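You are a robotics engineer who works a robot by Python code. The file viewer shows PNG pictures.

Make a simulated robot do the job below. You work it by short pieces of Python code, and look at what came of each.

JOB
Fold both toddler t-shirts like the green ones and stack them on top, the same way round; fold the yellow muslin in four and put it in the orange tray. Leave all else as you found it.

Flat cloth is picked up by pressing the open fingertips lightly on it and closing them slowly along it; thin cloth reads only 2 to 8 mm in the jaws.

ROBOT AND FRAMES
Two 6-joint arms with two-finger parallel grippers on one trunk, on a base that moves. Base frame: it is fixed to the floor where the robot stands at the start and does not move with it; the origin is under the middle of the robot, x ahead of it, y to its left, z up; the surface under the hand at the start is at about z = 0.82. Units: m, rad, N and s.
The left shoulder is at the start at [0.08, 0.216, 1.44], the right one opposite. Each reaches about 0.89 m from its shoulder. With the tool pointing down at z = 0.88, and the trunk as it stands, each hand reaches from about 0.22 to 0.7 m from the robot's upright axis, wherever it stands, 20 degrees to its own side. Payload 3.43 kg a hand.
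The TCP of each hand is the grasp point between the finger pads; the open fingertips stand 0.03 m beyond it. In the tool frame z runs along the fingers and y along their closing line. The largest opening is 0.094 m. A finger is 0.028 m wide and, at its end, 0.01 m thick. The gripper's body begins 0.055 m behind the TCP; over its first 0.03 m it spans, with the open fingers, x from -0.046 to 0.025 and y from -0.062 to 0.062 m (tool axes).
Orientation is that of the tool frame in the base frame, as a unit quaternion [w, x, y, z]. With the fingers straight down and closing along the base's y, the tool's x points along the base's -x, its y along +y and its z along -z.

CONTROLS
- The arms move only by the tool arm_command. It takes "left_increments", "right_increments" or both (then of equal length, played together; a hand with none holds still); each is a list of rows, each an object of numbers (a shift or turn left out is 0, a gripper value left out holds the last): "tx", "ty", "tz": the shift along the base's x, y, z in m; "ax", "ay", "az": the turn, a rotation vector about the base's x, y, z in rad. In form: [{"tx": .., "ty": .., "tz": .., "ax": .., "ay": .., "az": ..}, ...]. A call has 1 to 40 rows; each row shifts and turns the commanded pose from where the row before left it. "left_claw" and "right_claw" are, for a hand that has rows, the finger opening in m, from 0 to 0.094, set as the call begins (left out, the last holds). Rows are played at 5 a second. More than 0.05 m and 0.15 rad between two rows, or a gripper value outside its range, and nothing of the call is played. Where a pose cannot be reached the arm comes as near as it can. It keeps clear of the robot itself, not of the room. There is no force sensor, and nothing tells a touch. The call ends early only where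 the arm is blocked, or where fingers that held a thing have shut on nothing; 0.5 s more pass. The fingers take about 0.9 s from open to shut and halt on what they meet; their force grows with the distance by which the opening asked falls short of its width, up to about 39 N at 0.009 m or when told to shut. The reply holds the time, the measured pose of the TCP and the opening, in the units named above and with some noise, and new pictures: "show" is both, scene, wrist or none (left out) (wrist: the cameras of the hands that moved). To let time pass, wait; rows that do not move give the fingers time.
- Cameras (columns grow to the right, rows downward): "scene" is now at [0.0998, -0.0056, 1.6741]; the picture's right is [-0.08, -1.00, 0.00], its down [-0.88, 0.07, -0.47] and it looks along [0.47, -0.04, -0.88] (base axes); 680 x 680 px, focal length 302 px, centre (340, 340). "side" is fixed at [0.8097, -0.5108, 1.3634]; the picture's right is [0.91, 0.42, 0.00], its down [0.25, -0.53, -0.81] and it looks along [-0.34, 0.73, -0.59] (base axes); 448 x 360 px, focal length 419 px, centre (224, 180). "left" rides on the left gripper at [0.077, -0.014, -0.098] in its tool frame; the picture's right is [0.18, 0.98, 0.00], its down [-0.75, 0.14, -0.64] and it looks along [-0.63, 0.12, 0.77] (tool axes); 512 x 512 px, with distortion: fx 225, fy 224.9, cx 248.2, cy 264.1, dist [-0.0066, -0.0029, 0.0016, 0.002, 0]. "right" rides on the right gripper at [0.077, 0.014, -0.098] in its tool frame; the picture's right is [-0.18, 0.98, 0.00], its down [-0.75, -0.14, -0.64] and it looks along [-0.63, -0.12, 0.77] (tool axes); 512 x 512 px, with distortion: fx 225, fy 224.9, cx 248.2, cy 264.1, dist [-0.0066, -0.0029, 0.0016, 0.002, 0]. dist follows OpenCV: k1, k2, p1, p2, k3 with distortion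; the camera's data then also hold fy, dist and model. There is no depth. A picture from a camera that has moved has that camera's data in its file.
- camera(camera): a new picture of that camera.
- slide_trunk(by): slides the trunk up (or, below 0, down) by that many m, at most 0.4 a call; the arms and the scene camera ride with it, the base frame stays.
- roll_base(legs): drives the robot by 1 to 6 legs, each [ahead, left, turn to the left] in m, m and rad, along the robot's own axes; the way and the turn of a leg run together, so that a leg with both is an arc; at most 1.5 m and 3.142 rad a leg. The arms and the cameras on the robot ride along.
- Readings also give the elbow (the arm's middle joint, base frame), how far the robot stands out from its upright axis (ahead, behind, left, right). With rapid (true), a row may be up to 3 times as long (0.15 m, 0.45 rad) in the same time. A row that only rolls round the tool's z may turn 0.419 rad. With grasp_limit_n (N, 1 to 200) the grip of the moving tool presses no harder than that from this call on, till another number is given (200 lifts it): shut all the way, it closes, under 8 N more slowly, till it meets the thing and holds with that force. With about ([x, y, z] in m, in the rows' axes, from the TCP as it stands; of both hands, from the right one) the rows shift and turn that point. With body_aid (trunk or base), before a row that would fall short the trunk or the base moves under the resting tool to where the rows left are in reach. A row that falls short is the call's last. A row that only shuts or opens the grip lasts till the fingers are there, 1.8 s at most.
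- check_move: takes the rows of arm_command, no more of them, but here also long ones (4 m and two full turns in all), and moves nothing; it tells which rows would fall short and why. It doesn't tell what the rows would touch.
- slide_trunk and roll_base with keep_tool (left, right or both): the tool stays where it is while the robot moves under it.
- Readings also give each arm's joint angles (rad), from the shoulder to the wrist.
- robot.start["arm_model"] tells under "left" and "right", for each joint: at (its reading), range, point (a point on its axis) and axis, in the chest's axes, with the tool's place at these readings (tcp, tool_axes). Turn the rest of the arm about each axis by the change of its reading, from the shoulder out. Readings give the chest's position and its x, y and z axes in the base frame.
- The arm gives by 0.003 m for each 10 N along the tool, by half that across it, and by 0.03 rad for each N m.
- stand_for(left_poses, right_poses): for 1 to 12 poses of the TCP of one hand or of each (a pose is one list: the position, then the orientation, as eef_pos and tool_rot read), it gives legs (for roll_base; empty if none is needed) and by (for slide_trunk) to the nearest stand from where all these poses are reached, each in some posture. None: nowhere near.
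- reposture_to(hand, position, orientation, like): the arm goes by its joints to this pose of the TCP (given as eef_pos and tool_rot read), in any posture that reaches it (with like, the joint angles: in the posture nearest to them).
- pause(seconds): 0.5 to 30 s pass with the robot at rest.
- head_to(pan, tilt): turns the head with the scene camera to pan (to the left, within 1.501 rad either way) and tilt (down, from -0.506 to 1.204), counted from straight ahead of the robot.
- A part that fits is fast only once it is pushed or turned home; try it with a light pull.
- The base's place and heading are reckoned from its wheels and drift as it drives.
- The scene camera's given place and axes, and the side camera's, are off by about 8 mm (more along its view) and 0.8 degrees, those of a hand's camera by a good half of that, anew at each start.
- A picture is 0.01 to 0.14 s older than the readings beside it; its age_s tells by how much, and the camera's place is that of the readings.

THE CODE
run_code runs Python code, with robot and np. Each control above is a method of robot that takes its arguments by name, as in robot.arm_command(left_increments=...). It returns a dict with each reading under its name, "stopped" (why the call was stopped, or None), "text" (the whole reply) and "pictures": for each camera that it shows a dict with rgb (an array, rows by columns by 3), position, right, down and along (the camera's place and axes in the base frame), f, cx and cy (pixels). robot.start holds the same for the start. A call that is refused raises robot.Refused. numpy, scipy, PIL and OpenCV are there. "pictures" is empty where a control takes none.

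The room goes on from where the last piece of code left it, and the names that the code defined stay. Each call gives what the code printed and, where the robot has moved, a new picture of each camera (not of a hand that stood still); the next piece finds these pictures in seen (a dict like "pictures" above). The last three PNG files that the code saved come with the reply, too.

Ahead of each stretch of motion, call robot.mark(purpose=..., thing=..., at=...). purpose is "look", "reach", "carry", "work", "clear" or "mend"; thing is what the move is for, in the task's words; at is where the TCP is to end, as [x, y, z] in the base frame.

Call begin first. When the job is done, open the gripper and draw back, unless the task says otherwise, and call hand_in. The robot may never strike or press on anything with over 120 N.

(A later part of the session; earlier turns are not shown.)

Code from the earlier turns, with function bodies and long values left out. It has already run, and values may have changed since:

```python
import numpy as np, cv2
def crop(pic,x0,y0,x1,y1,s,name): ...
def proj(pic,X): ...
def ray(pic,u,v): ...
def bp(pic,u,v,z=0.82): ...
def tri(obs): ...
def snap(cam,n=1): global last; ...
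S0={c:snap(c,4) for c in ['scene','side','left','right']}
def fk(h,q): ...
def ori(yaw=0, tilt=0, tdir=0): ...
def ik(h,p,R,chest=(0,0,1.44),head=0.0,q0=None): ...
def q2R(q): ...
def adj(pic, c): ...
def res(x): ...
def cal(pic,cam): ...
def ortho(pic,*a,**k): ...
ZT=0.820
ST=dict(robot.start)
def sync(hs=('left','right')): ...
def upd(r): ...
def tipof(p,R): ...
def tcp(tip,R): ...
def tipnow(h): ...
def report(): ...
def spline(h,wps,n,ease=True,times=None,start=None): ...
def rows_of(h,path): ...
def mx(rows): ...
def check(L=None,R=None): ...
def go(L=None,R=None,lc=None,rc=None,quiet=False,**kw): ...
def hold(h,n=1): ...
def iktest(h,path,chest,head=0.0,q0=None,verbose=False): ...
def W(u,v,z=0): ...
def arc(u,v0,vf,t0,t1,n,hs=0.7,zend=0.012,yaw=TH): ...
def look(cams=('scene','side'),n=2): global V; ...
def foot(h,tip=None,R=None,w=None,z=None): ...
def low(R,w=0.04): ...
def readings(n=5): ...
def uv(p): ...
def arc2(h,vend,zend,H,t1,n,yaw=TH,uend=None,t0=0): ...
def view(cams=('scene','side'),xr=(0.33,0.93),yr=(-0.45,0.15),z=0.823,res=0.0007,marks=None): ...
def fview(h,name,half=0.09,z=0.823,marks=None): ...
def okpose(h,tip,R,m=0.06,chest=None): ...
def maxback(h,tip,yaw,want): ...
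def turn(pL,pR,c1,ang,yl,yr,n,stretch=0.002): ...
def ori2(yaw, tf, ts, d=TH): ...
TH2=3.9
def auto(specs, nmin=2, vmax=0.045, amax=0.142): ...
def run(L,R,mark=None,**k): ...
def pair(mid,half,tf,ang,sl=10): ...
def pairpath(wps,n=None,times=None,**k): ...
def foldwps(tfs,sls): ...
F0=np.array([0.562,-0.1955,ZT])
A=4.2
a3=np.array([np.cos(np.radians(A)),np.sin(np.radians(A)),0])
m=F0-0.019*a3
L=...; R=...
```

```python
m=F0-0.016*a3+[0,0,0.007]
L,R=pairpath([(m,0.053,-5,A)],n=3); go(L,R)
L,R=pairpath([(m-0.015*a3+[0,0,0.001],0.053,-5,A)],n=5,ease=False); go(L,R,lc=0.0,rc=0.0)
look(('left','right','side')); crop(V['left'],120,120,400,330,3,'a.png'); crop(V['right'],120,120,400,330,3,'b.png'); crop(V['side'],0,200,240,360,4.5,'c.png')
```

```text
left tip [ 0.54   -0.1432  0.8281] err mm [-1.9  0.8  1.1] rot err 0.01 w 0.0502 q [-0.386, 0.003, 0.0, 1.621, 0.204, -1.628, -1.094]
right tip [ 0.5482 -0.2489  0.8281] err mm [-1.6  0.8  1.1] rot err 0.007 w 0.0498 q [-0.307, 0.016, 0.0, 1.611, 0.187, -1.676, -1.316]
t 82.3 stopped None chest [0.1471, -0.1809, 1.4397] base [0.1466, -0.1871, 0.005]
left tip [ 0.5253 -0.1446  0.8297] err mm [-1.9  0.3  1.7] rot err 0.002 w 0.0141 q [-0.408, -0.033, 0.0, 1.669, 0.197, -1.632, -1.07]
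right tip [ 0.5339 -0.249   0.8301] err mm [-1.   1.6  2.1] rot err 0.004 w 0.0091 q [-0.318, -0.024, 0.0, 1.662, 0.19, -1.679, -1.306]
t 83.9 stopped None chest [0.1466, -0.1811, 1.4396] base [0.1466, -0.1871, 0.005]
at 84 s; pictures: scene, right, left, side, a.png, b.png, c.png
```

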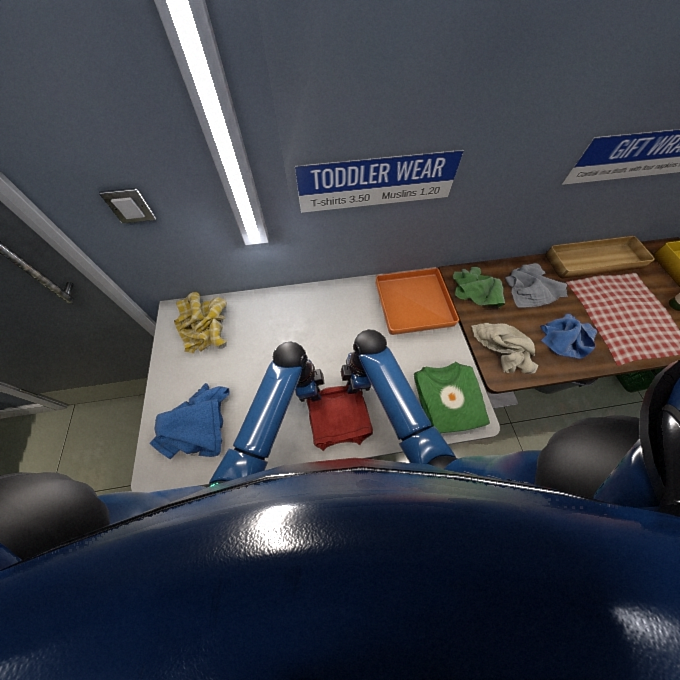

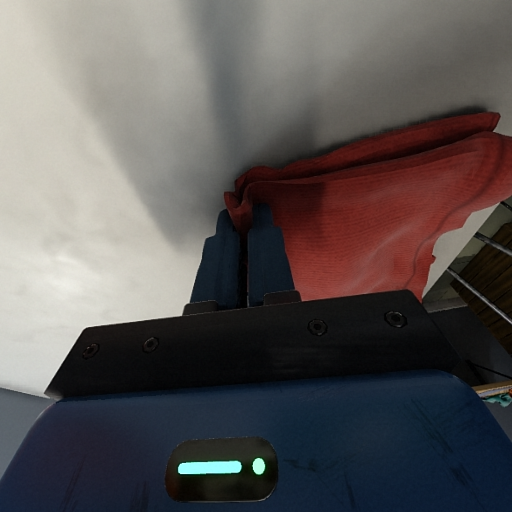

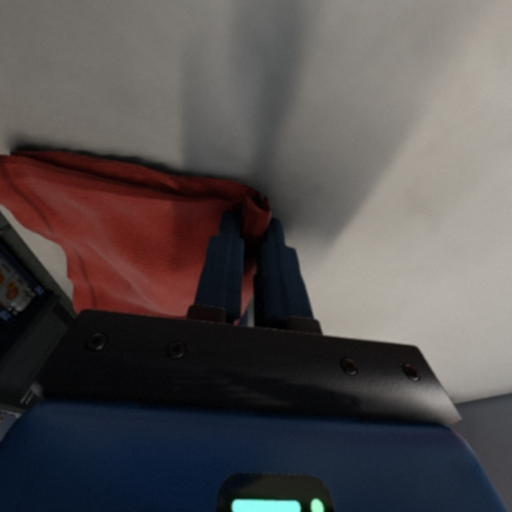

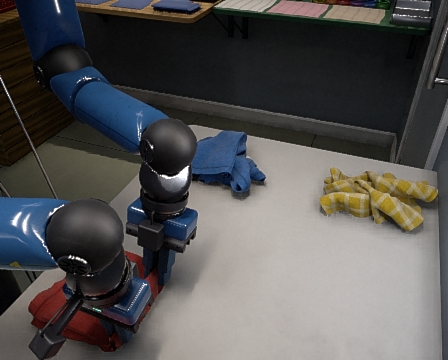

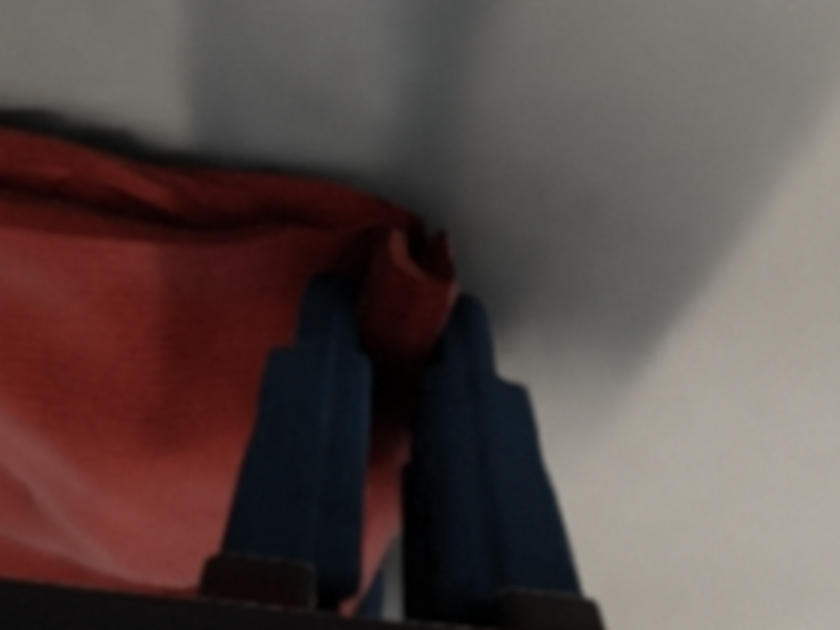

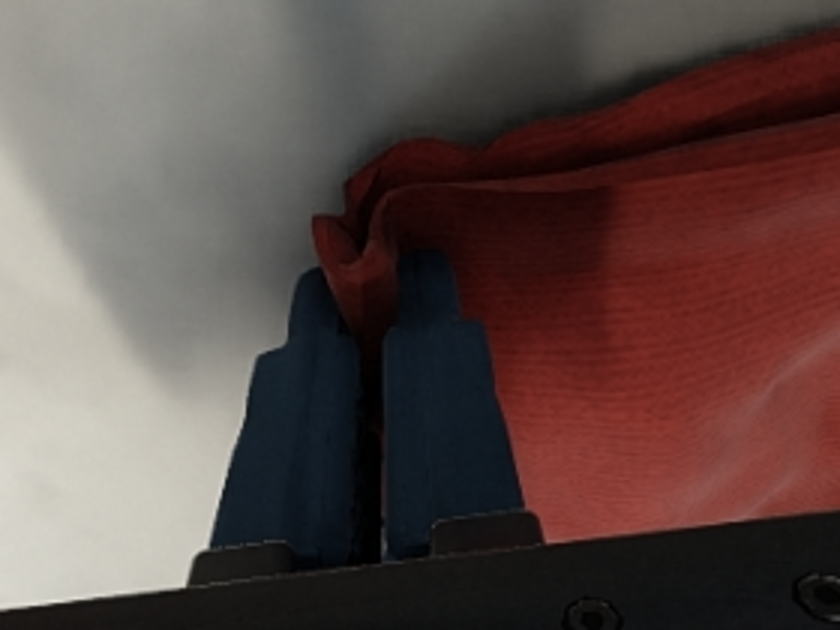

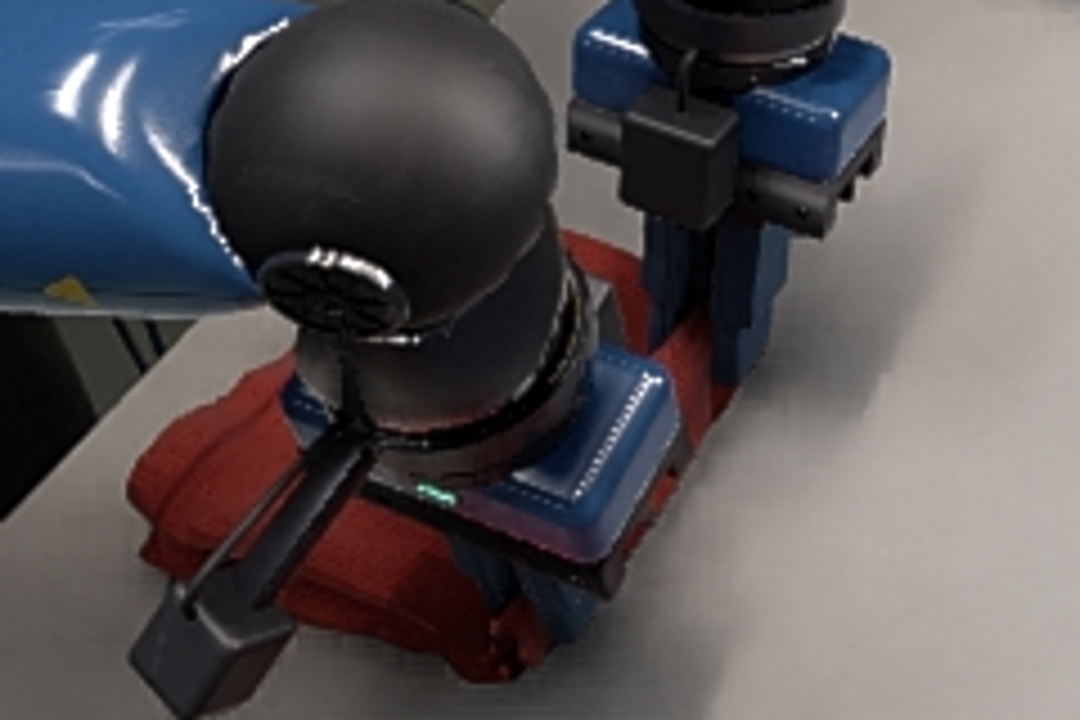

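```python
m=(tipnow('left')+tipnow('right'))/2
L,R=pairpath([(m+[-0.008,0,0.06],0.053,2,A),(m+[-0.005,0,0.15],0.053,17,A),(m+[0.03,0.002,0.225],0.053,30,3.5)],n=12,times=[0.3,0.65,1])
print(iktest('left',L,ST['chest position']),iktest('right',R,ST['chest position']))
run(L,R,('carry','red toddler t-shirt to the green stack'))
```

```text
(np.float64(0.0), array([1.27, 0.97, 0.16, 2.68, 0.25, 1.94])) (np.float64(0.0), array([1.45, 0.95, 0.14, 2.68, 0.26, 1.7 ]))
{'left_increments': (np.float64(0.028), np.float64(0.078)), 'right_increments': (np.float64(0.028), np.float64(0.078))}
every row is in reach
left tip [ 0.5555 -0.1423  1.0531] err mm [-2.3  0.8  0.1] rot err 0.007 w 0.0091 q [-0.593, -0.133, 0.0, 2.412, -0.159, -1.751, -1.033]
right tip [ 0.5628 -0.2477  1.0535] err mm [-1.5  1.1  0.5] rot err 0.005 w 0.0076 q [-0.429, -0.161, 0.0, 2.438, -0.017, -1.731, -1.253]
t 87.7 stopped None chest [0.1479, -0.181, 1.4395] base [0.1466, -0.1871, 0.005]
at 88 s; pictures: scene, right, left, side
```

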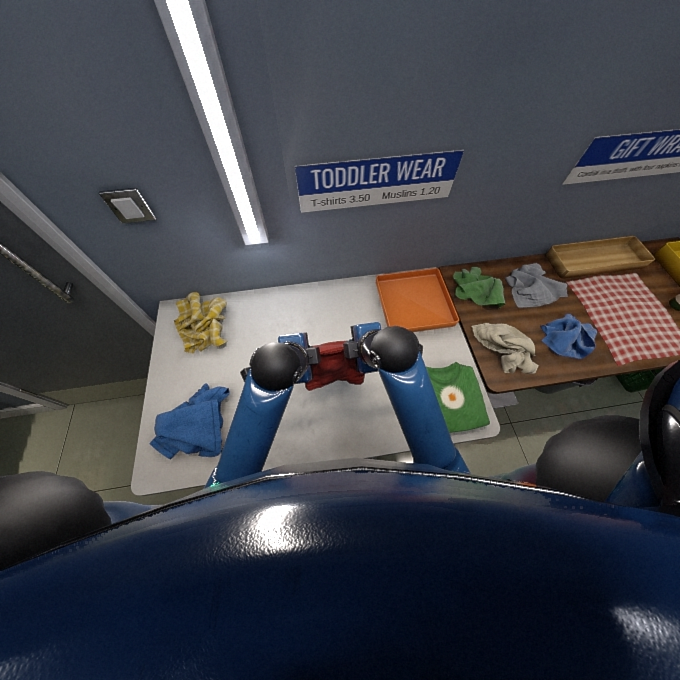

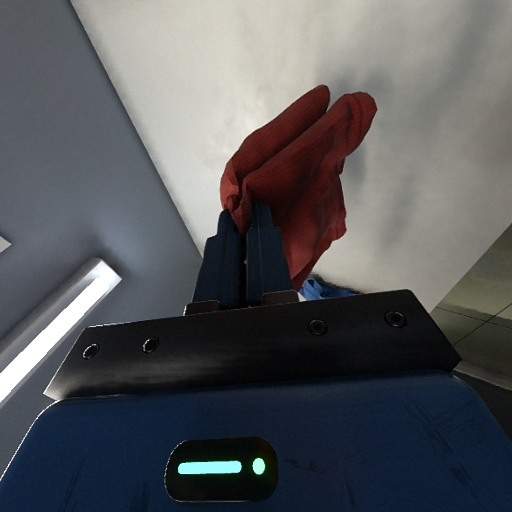

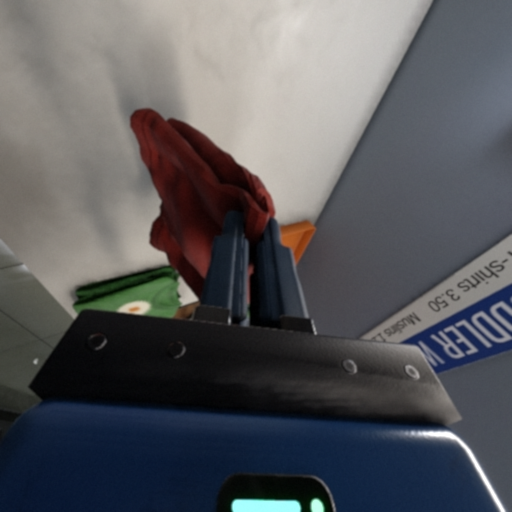

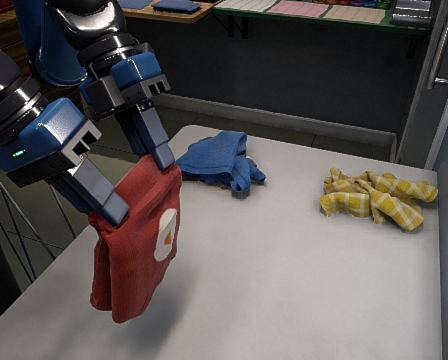

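```python
look(('left','right','side','scene'))
crop(V['side'],60,140,220,340,5,'b.png')
print('hem R corner',tri([(V['side'],93,305),(V['right'],372,100)]))
print('shoulder R',tri([(V['side'],117,321),(V['right'],324,86)]))
```

```text
hem R corner (array([ 0.52075898, -0.27473835,  0.91506762]), [0.0011292216122503523, 0.0011292216122503744])
shoulder R (array([ 0.56083053, -0.28154527,  0.91229639]), [0.0005289360429837146, 0.0005289360429837862])
at 90 s; pictures: b.png
```

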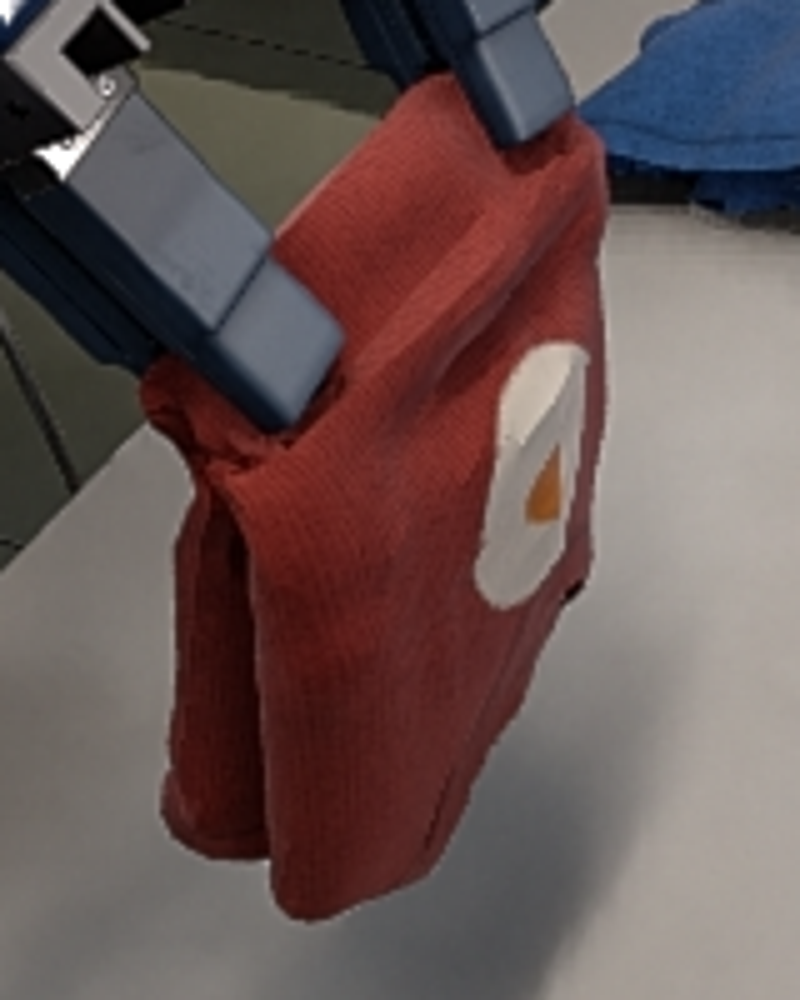

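```python
def roll(dx,dy,dth=0.0,**k):
    th=ST['robot x, y, heading'][2]
    r=robot.roll_base(legs=[[float(dx*np.cos(th)+dy*np.sin(th)),float(-dx*np.sin(th)+dy*np.cos(th)),float(dth)]],**k); upd(r); sync(); report()
    if r['stopped']: print(r['text'])
    return r
robot.mark(purpose='carry',thing='red toddler t-shirt to the green stack',at=[0.46,-0.53,1.08])
roll(-0.087,-0.338)
look(('left','right','side','scene'))
GM=[(0.5765,-0.48),(0.584,-0.572),(0.385,-0.461),(0.395,-0.614)]
ortho(V['scene'],'a.png',xr=(0.3,0.8),yr=(-0.8,-0.3),z=0.85,res=0.0007,marks=GM)
ortho(V['left'],'b.png',xr=(0.3,0.8),yr=(-0.8,-0.3),z=0.85,res=0.0007,marks=GM)
ortho(V['right'],'c.png',xr=(0.3,0.8),yr=(-0.8,-0.3),z=0.85,res=0.0007,marks=GM)
```

```text
left tip [ 0.4662 -0.4765  1.0527] err mm [0. 0. 0.] rot err 0.0 w 0.0091 q [-0.595, -0.134, 0.0, 2.41, -0.162, -1.747, -1.031]
right tip [ 0.4735 -0.582   1.0531] err mm [0. 0. 0.] rot err 0.0 w 0.0076 q [-0.429, -0.161, 0.0, 2.438, -0.017, -1.731, -1.253]
t 92.8 stopped None chest [0.0584, -0.5173, 1.4395] base [0.0605, -0.5165, 0.0]
at 93 s; pictures: scene, right, left, side, a.png, b.png, c.png
```

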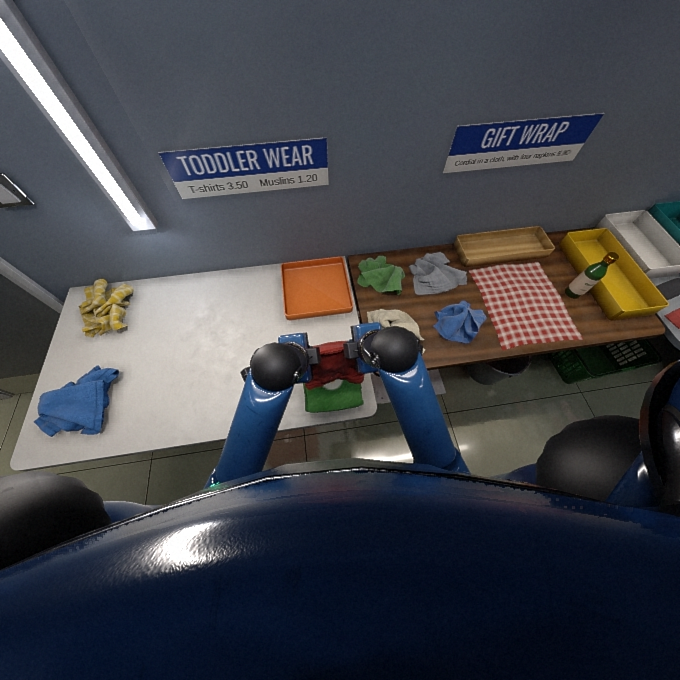

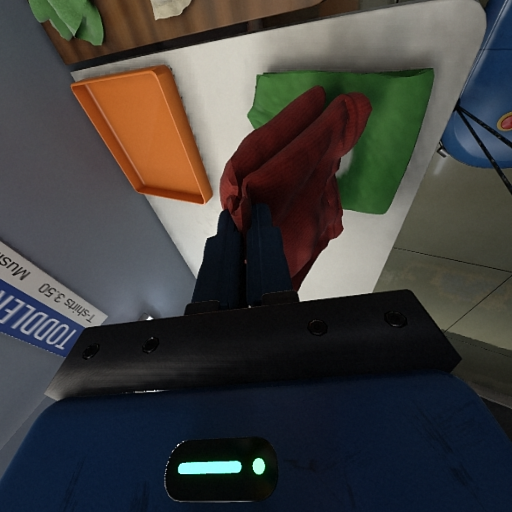

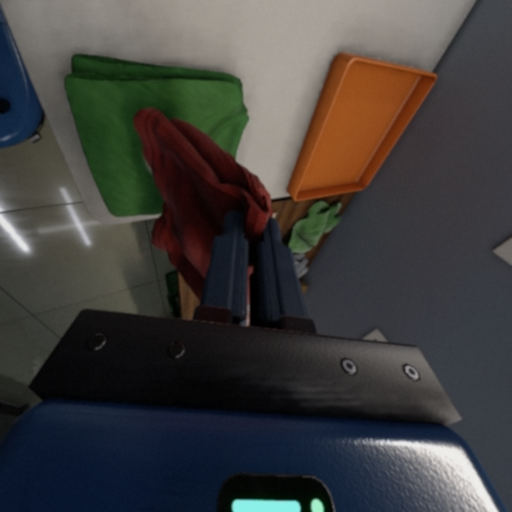

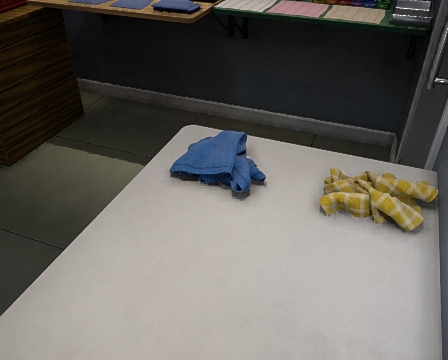

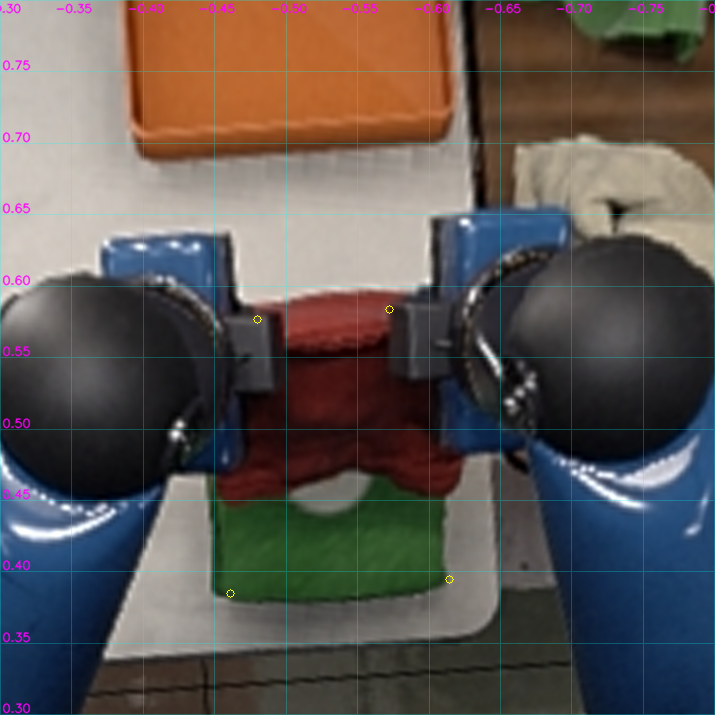

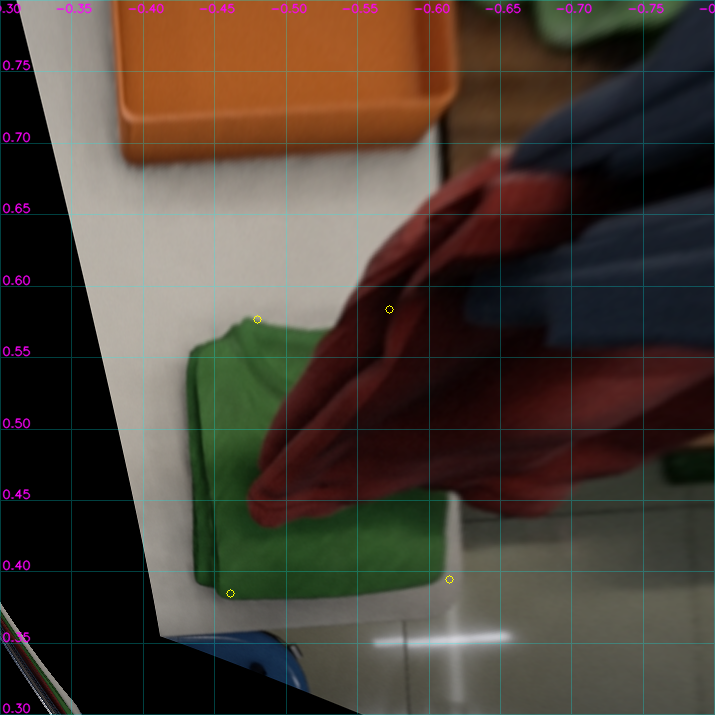

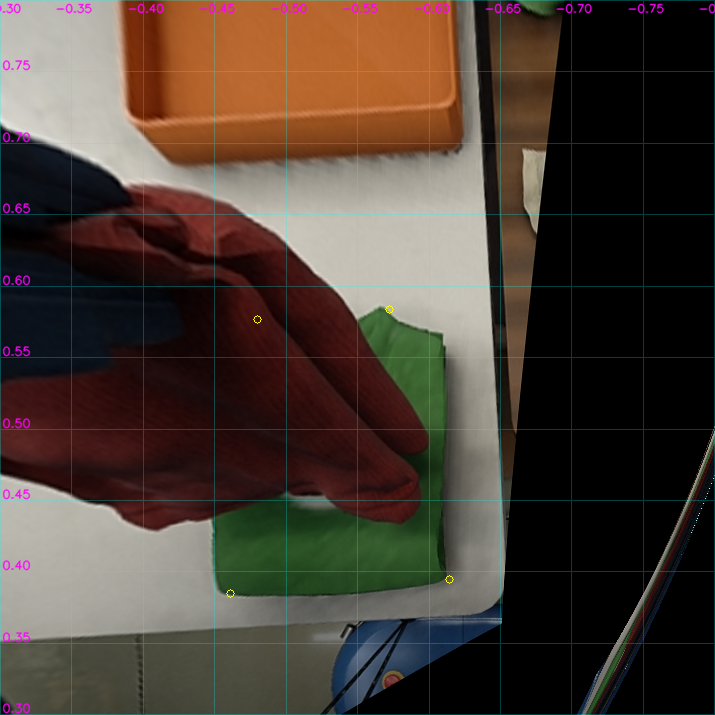

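```python
def gy(x): return -0.531+(x-0.39)*np.tan(np.radians(3.0))
wp=[([x,gy(x),z],0.053,t,3.0) for x,z,t in [(0.56,1.042,34),(0.618,1.008,38),(0.605,0.99,40),(0.555,0.978,42),(0.505,0.95,44)]]
L,R=pairpath(wp,n=17)
rest=[([x,gy(x),z],0.053,t,3.0) for x,z,t in [(0.45,0.905,45),(0.428,0.888,45),(0.36,0.885,20)]]
La,Ra=pairpath(wp+rest,n=26); check(La,Ra)
run(L,R)
look(('left','right','scene'))
crop(V['left'],0,40,330,340,3,'a.png'); crop(V['right'],170,20,500,320,3,'b.png')
```

```text
{'left_increments': (np.float64(0.027), np.float64(0.072)), 'right_increments': (np.float64(0.027), np.float64(0.072))}
every row is in reach
{'left_increments': (np.float64(0.025), np.float64(0.03)), 'right_increments': (np.float64(0.024), np.float64(0.03))}
every row is in reach
left tip [ 0.5018 -0.4712  0.9501] err mm [-0.5  0.8  0. ] rot err 0.004 w 0.0091 q [-0.607, -0.304, 0.0, 2.096, -0.323, -1.075, -0.935]
right tip [ 0.5072 -0.5774  0.9499] err mm [-0.6  0.6 -0.1] rot err 0.003 w 0.0076 q [-0.461, -0.333, 0.0, 2.119, -0.14, -1.016, -1.199]
t 97.0 stopped None chest [0.0583, -0.516, 1.4395] base [0.0605, -0.5164, 0.0]
at 97 s; pictures: scene, right, left, side, a.png, b.png
```

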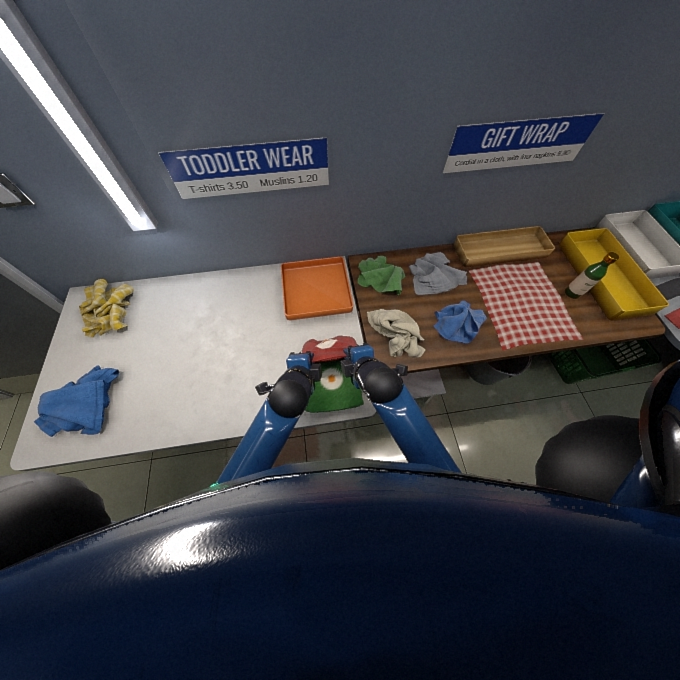

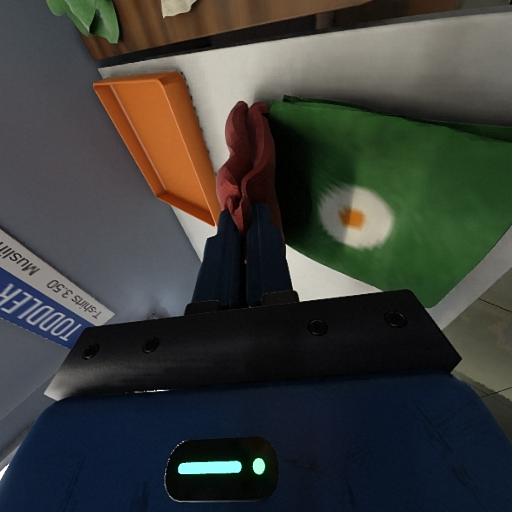

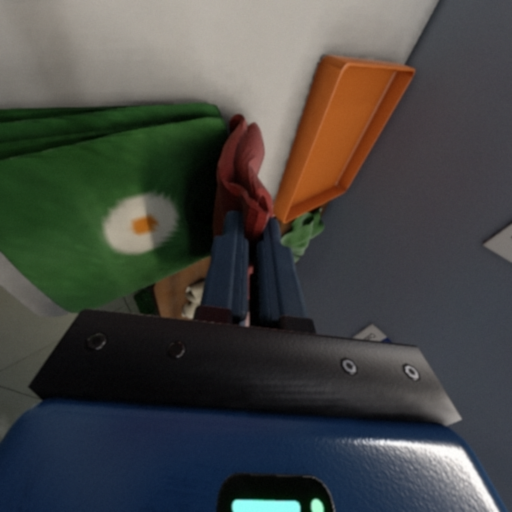

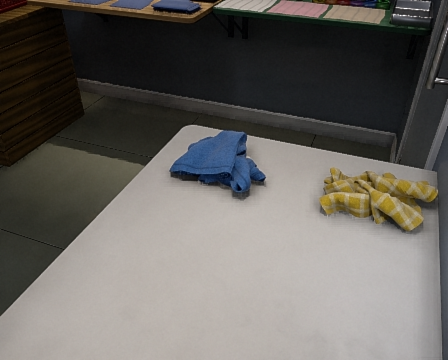

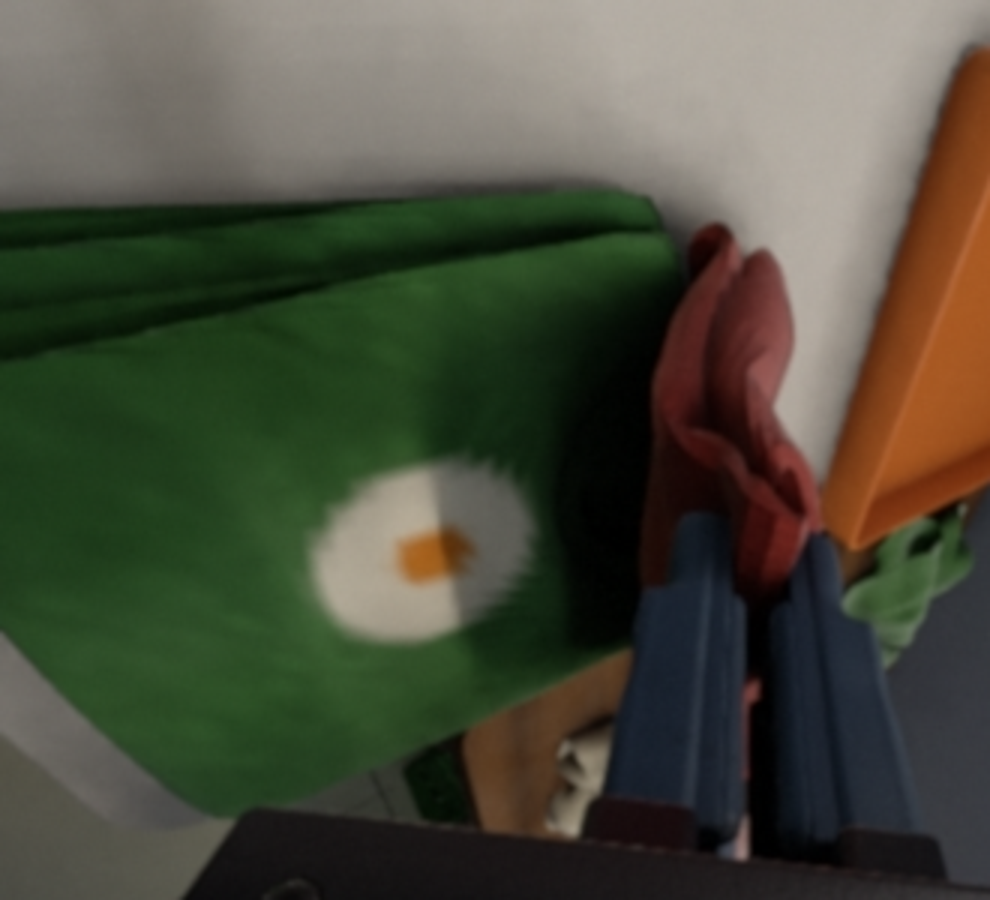

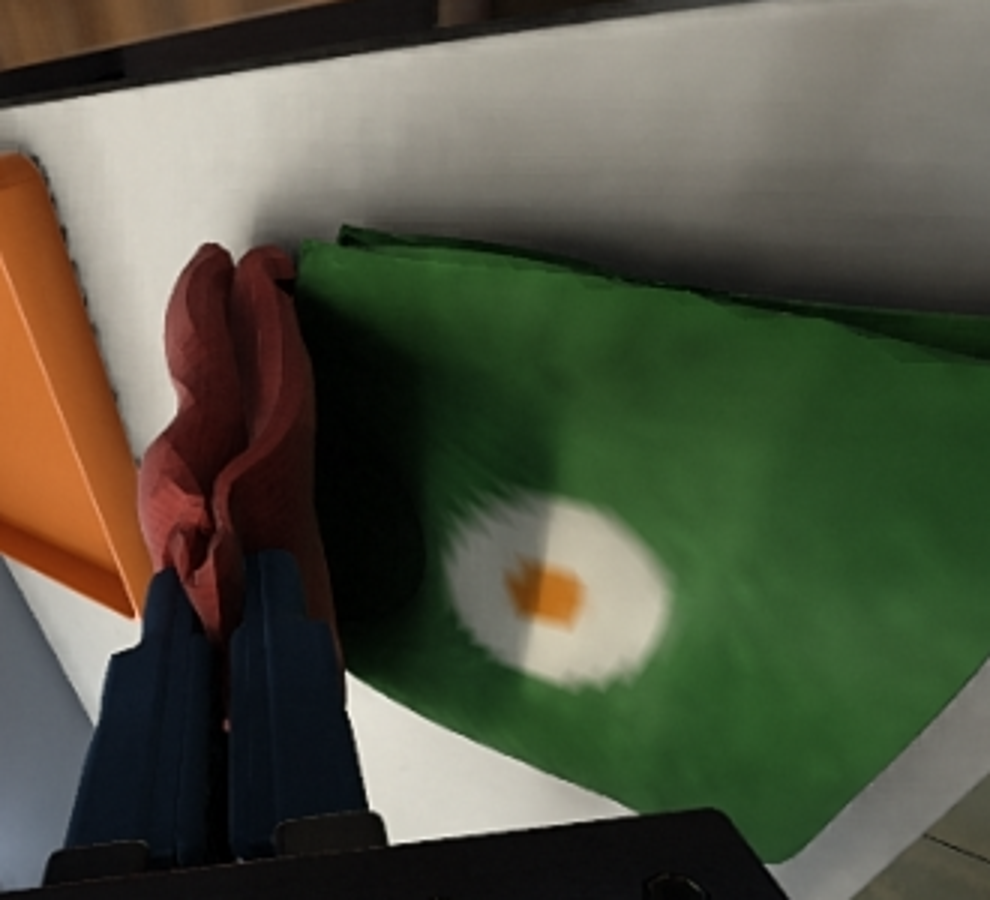

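```python
wp=[([x,gy(x),z],0.053,t,3.0) for x,z,t in [(0.455,0.915,45),(0.424,0.886,46)]]
L,R=pairpath(wp,n=8)
run(L,R)
look(('left','right','scene'))
crop(V['left'],100,40,430,340,3,'a.png'); crop(V['right'],70,20,400,320,3,'b.png')
ortho(V['scene'],'c.png',xr=(0.3,0.7),yr=(-0.73,-0.33),z=0.87,res=0.0005,marks=[(0.384,-0.452),(0.393,-0.611),(0.578,-0.473),(0.586,-0.567),(0.556,-0.438),(0.566,-0.61)])
```

```text
{'left_increments': (np.float64(0.016), np.float64(0.006)), 'right_increments': (np.float64(0.016), np.float64(0.006))}
every row is in reach
left tip [ 0.4215 -0.4757  0.8861] err mm [0.4 0.7 0.2] rot err 0.004 w 0.0091 q [-0.894, -0.471, 0.0, 1.993, -0.618, -0.937, -0.482]
right tip [ 0.4269 -0.581   0.8858] err mm [ 0.1  1.2 -0.2] rot err 0.002 w 0.0076 q [-0.684, -0.539, 0.0, 2.026, -0.426, -0.756, -0.808]
t 100.0 stopped None chest [0.0587, -0.5161, 1.4395] base [0.0605, -0.5164, 0.0]
at 100 s; pictures: scene, right, left, side, a.png, b.png, c.png
```

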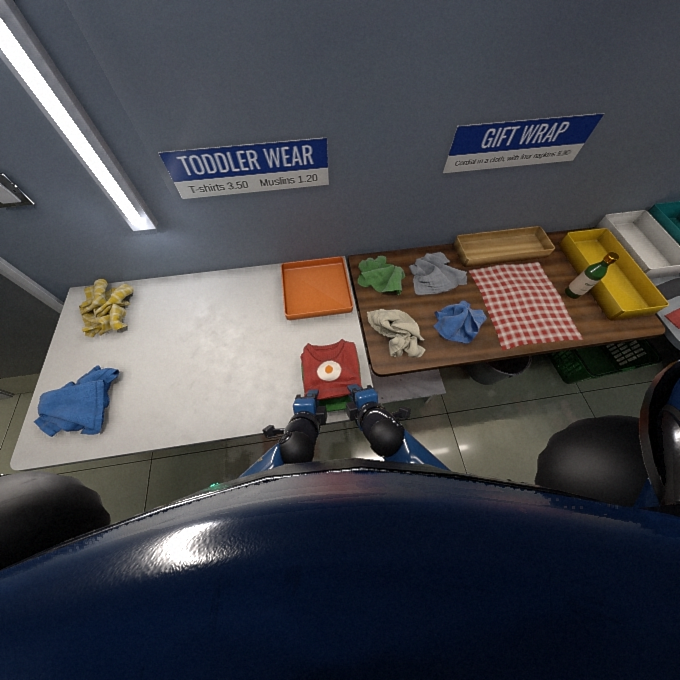

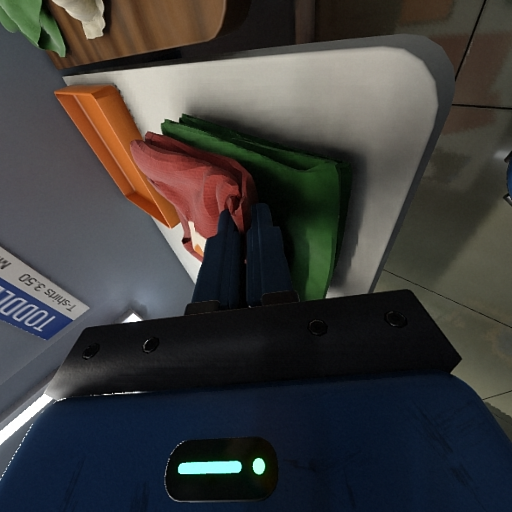

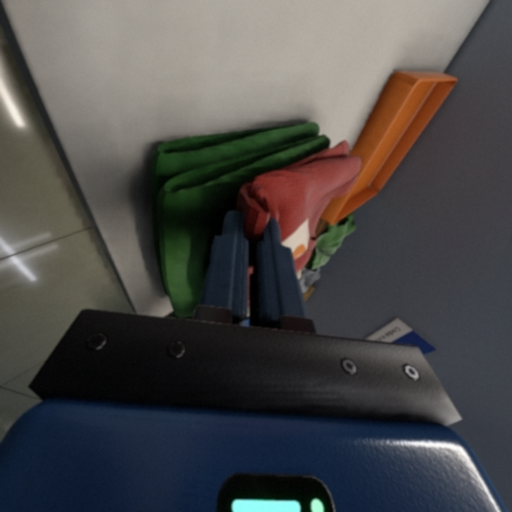

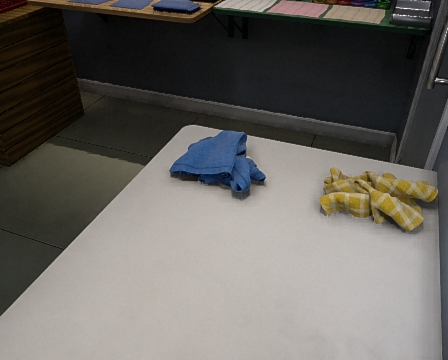

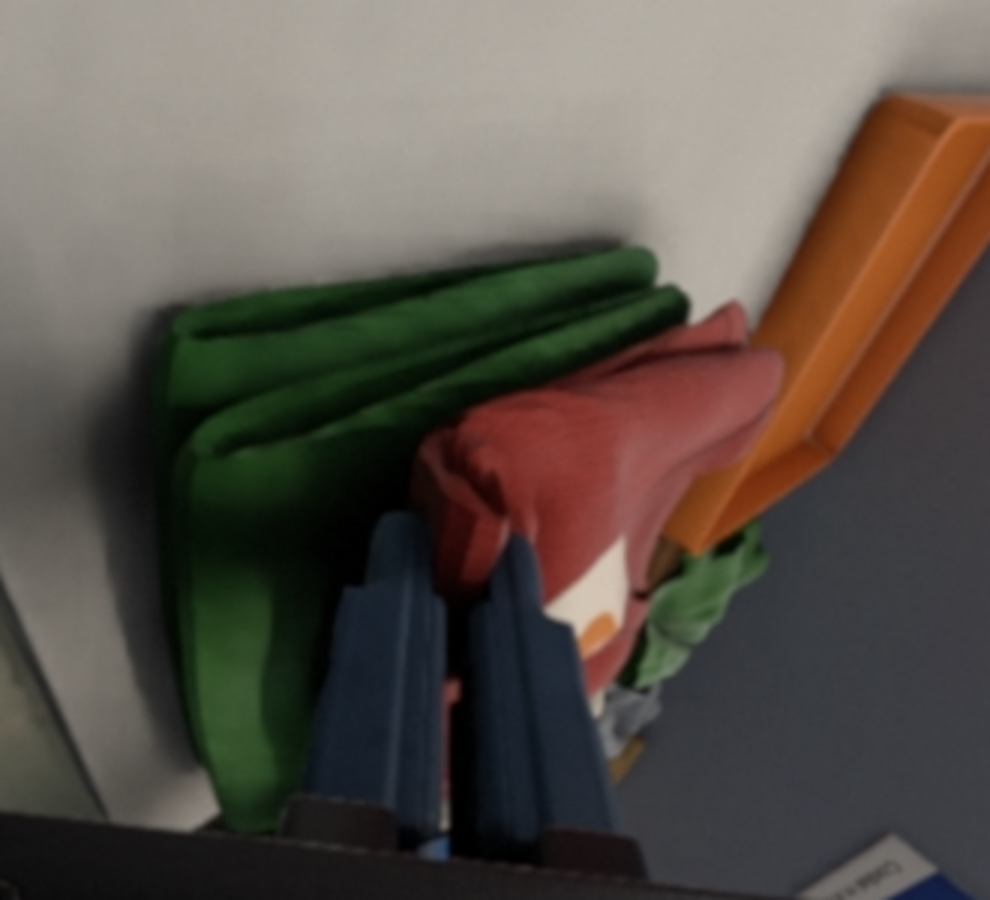

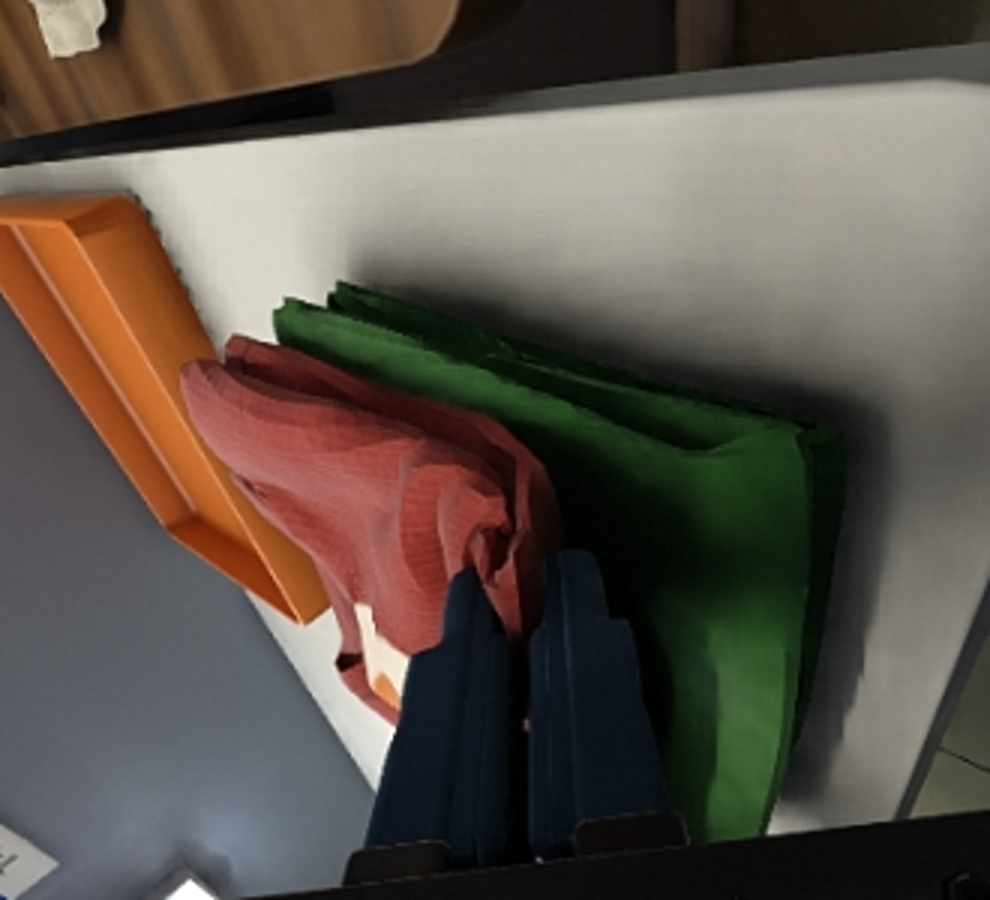

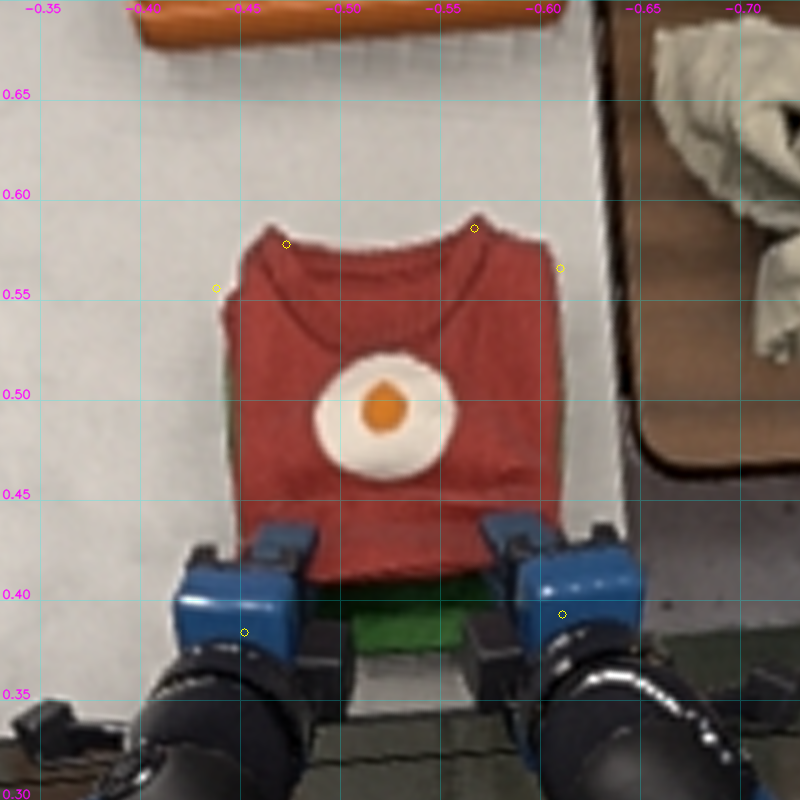

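```python
L,R=pairpath([([0.417,gy(0.417),0.885],0.053,45,3.0)],n=1); go(L,R,quiet=True)
L,R=pairpath([([0.415,gy(0.415),0.887],0.053,40,3.0),([0.39,gy(0.39),0.885],0.053,24,3.0),([0.345,gy(0.345),0.883],0.056,8,3.0)],n=9,times=[0.3,0.6,1],ease=False)
run(L,R,('clear','red toddler t-shirt on the green stack'),lc=0.03,rc=0.03)
look(('left','right','scene'))
GM=[(0.384,-0.452),(0.393,-0.611),(0.578,-0.473),(0.586,-0.567),(0.556,-0.438),(0.566,-0.61)]
ortho(V['scene'],'c.png',xr=(0.3,0.7),yr=(-0.73,-0.33),z=0.87,res=0.0005,marks=GM)
crop(V['side'],160,120,280,205,9,'a.png') if 'side' in V else None
```

```text
{'left_increments': (np.float64(0.012), np.float64(0.103)), 'right_increments': (np.float64(0.012), np.float64(0.103))}
every row is in reach
left tip [ 0.3421 -0.4766  0.8837] err mm [0.  0.8 0.7] rot err 0.002 w 0.03 q [-0.684, -0.38, 0.0, 2.142, 0.037, -1.541, -0.848]
right tip [ 0.348  -0.5889  0.883 ] err mm [-0.1  0.5  0. ] rot err 0.007 w 0.0296 q [-0.511, -0.424, 0.0, 2.168, 0.091, -1.539, -1.115]
t 103.0 stopped None chest [0.0586, -0.5161, 1.4395] base [0.0605, -0.5164, 0.0]
at 103 s; pictures: scene, right, left, side, c.png
```

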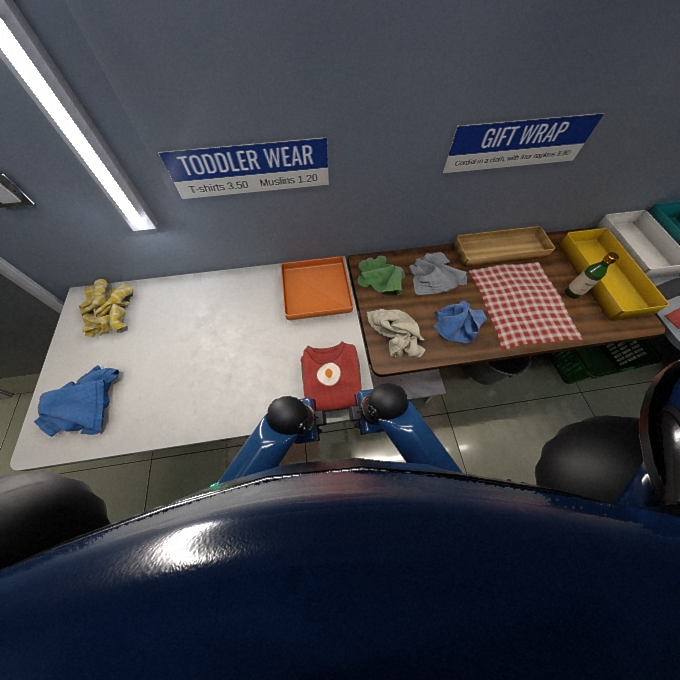

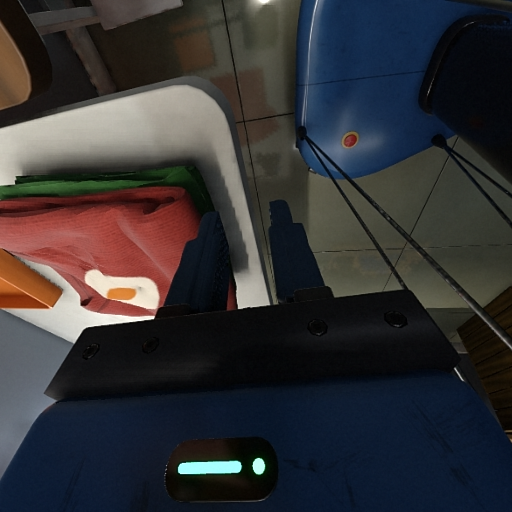

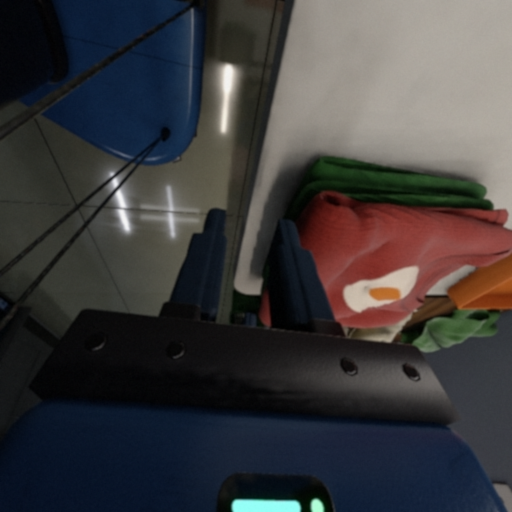

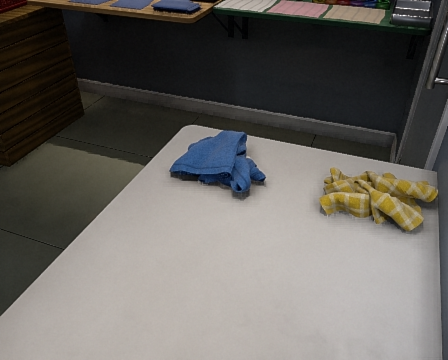

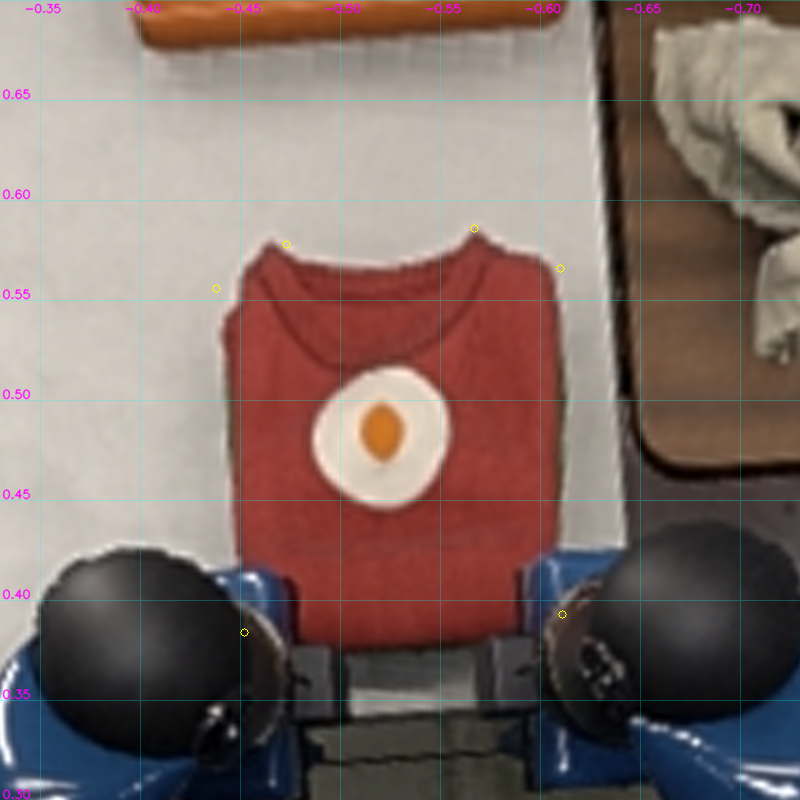

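```python
def gam(pic,g=0.7):
    p=dict(pic); p['rgb']=(255*(pic['rgb']/255.)**g).astype(np.uint8); return p
sdn=cal(snap('side',10),'side'); scn=cal(snap('scene',8),'scene')
crop(gam(sdn,0.8),160,120,280,205,10,'a.png')
crop(gam(S0['left'],0.7),0,0,250,210,4.5,'b.png')
crop(gam(S0['scene'],0.8),215,328,300,405,12,'c.png')
```

```text
at 103 s; pictures: a.png, b.png, c.png
```

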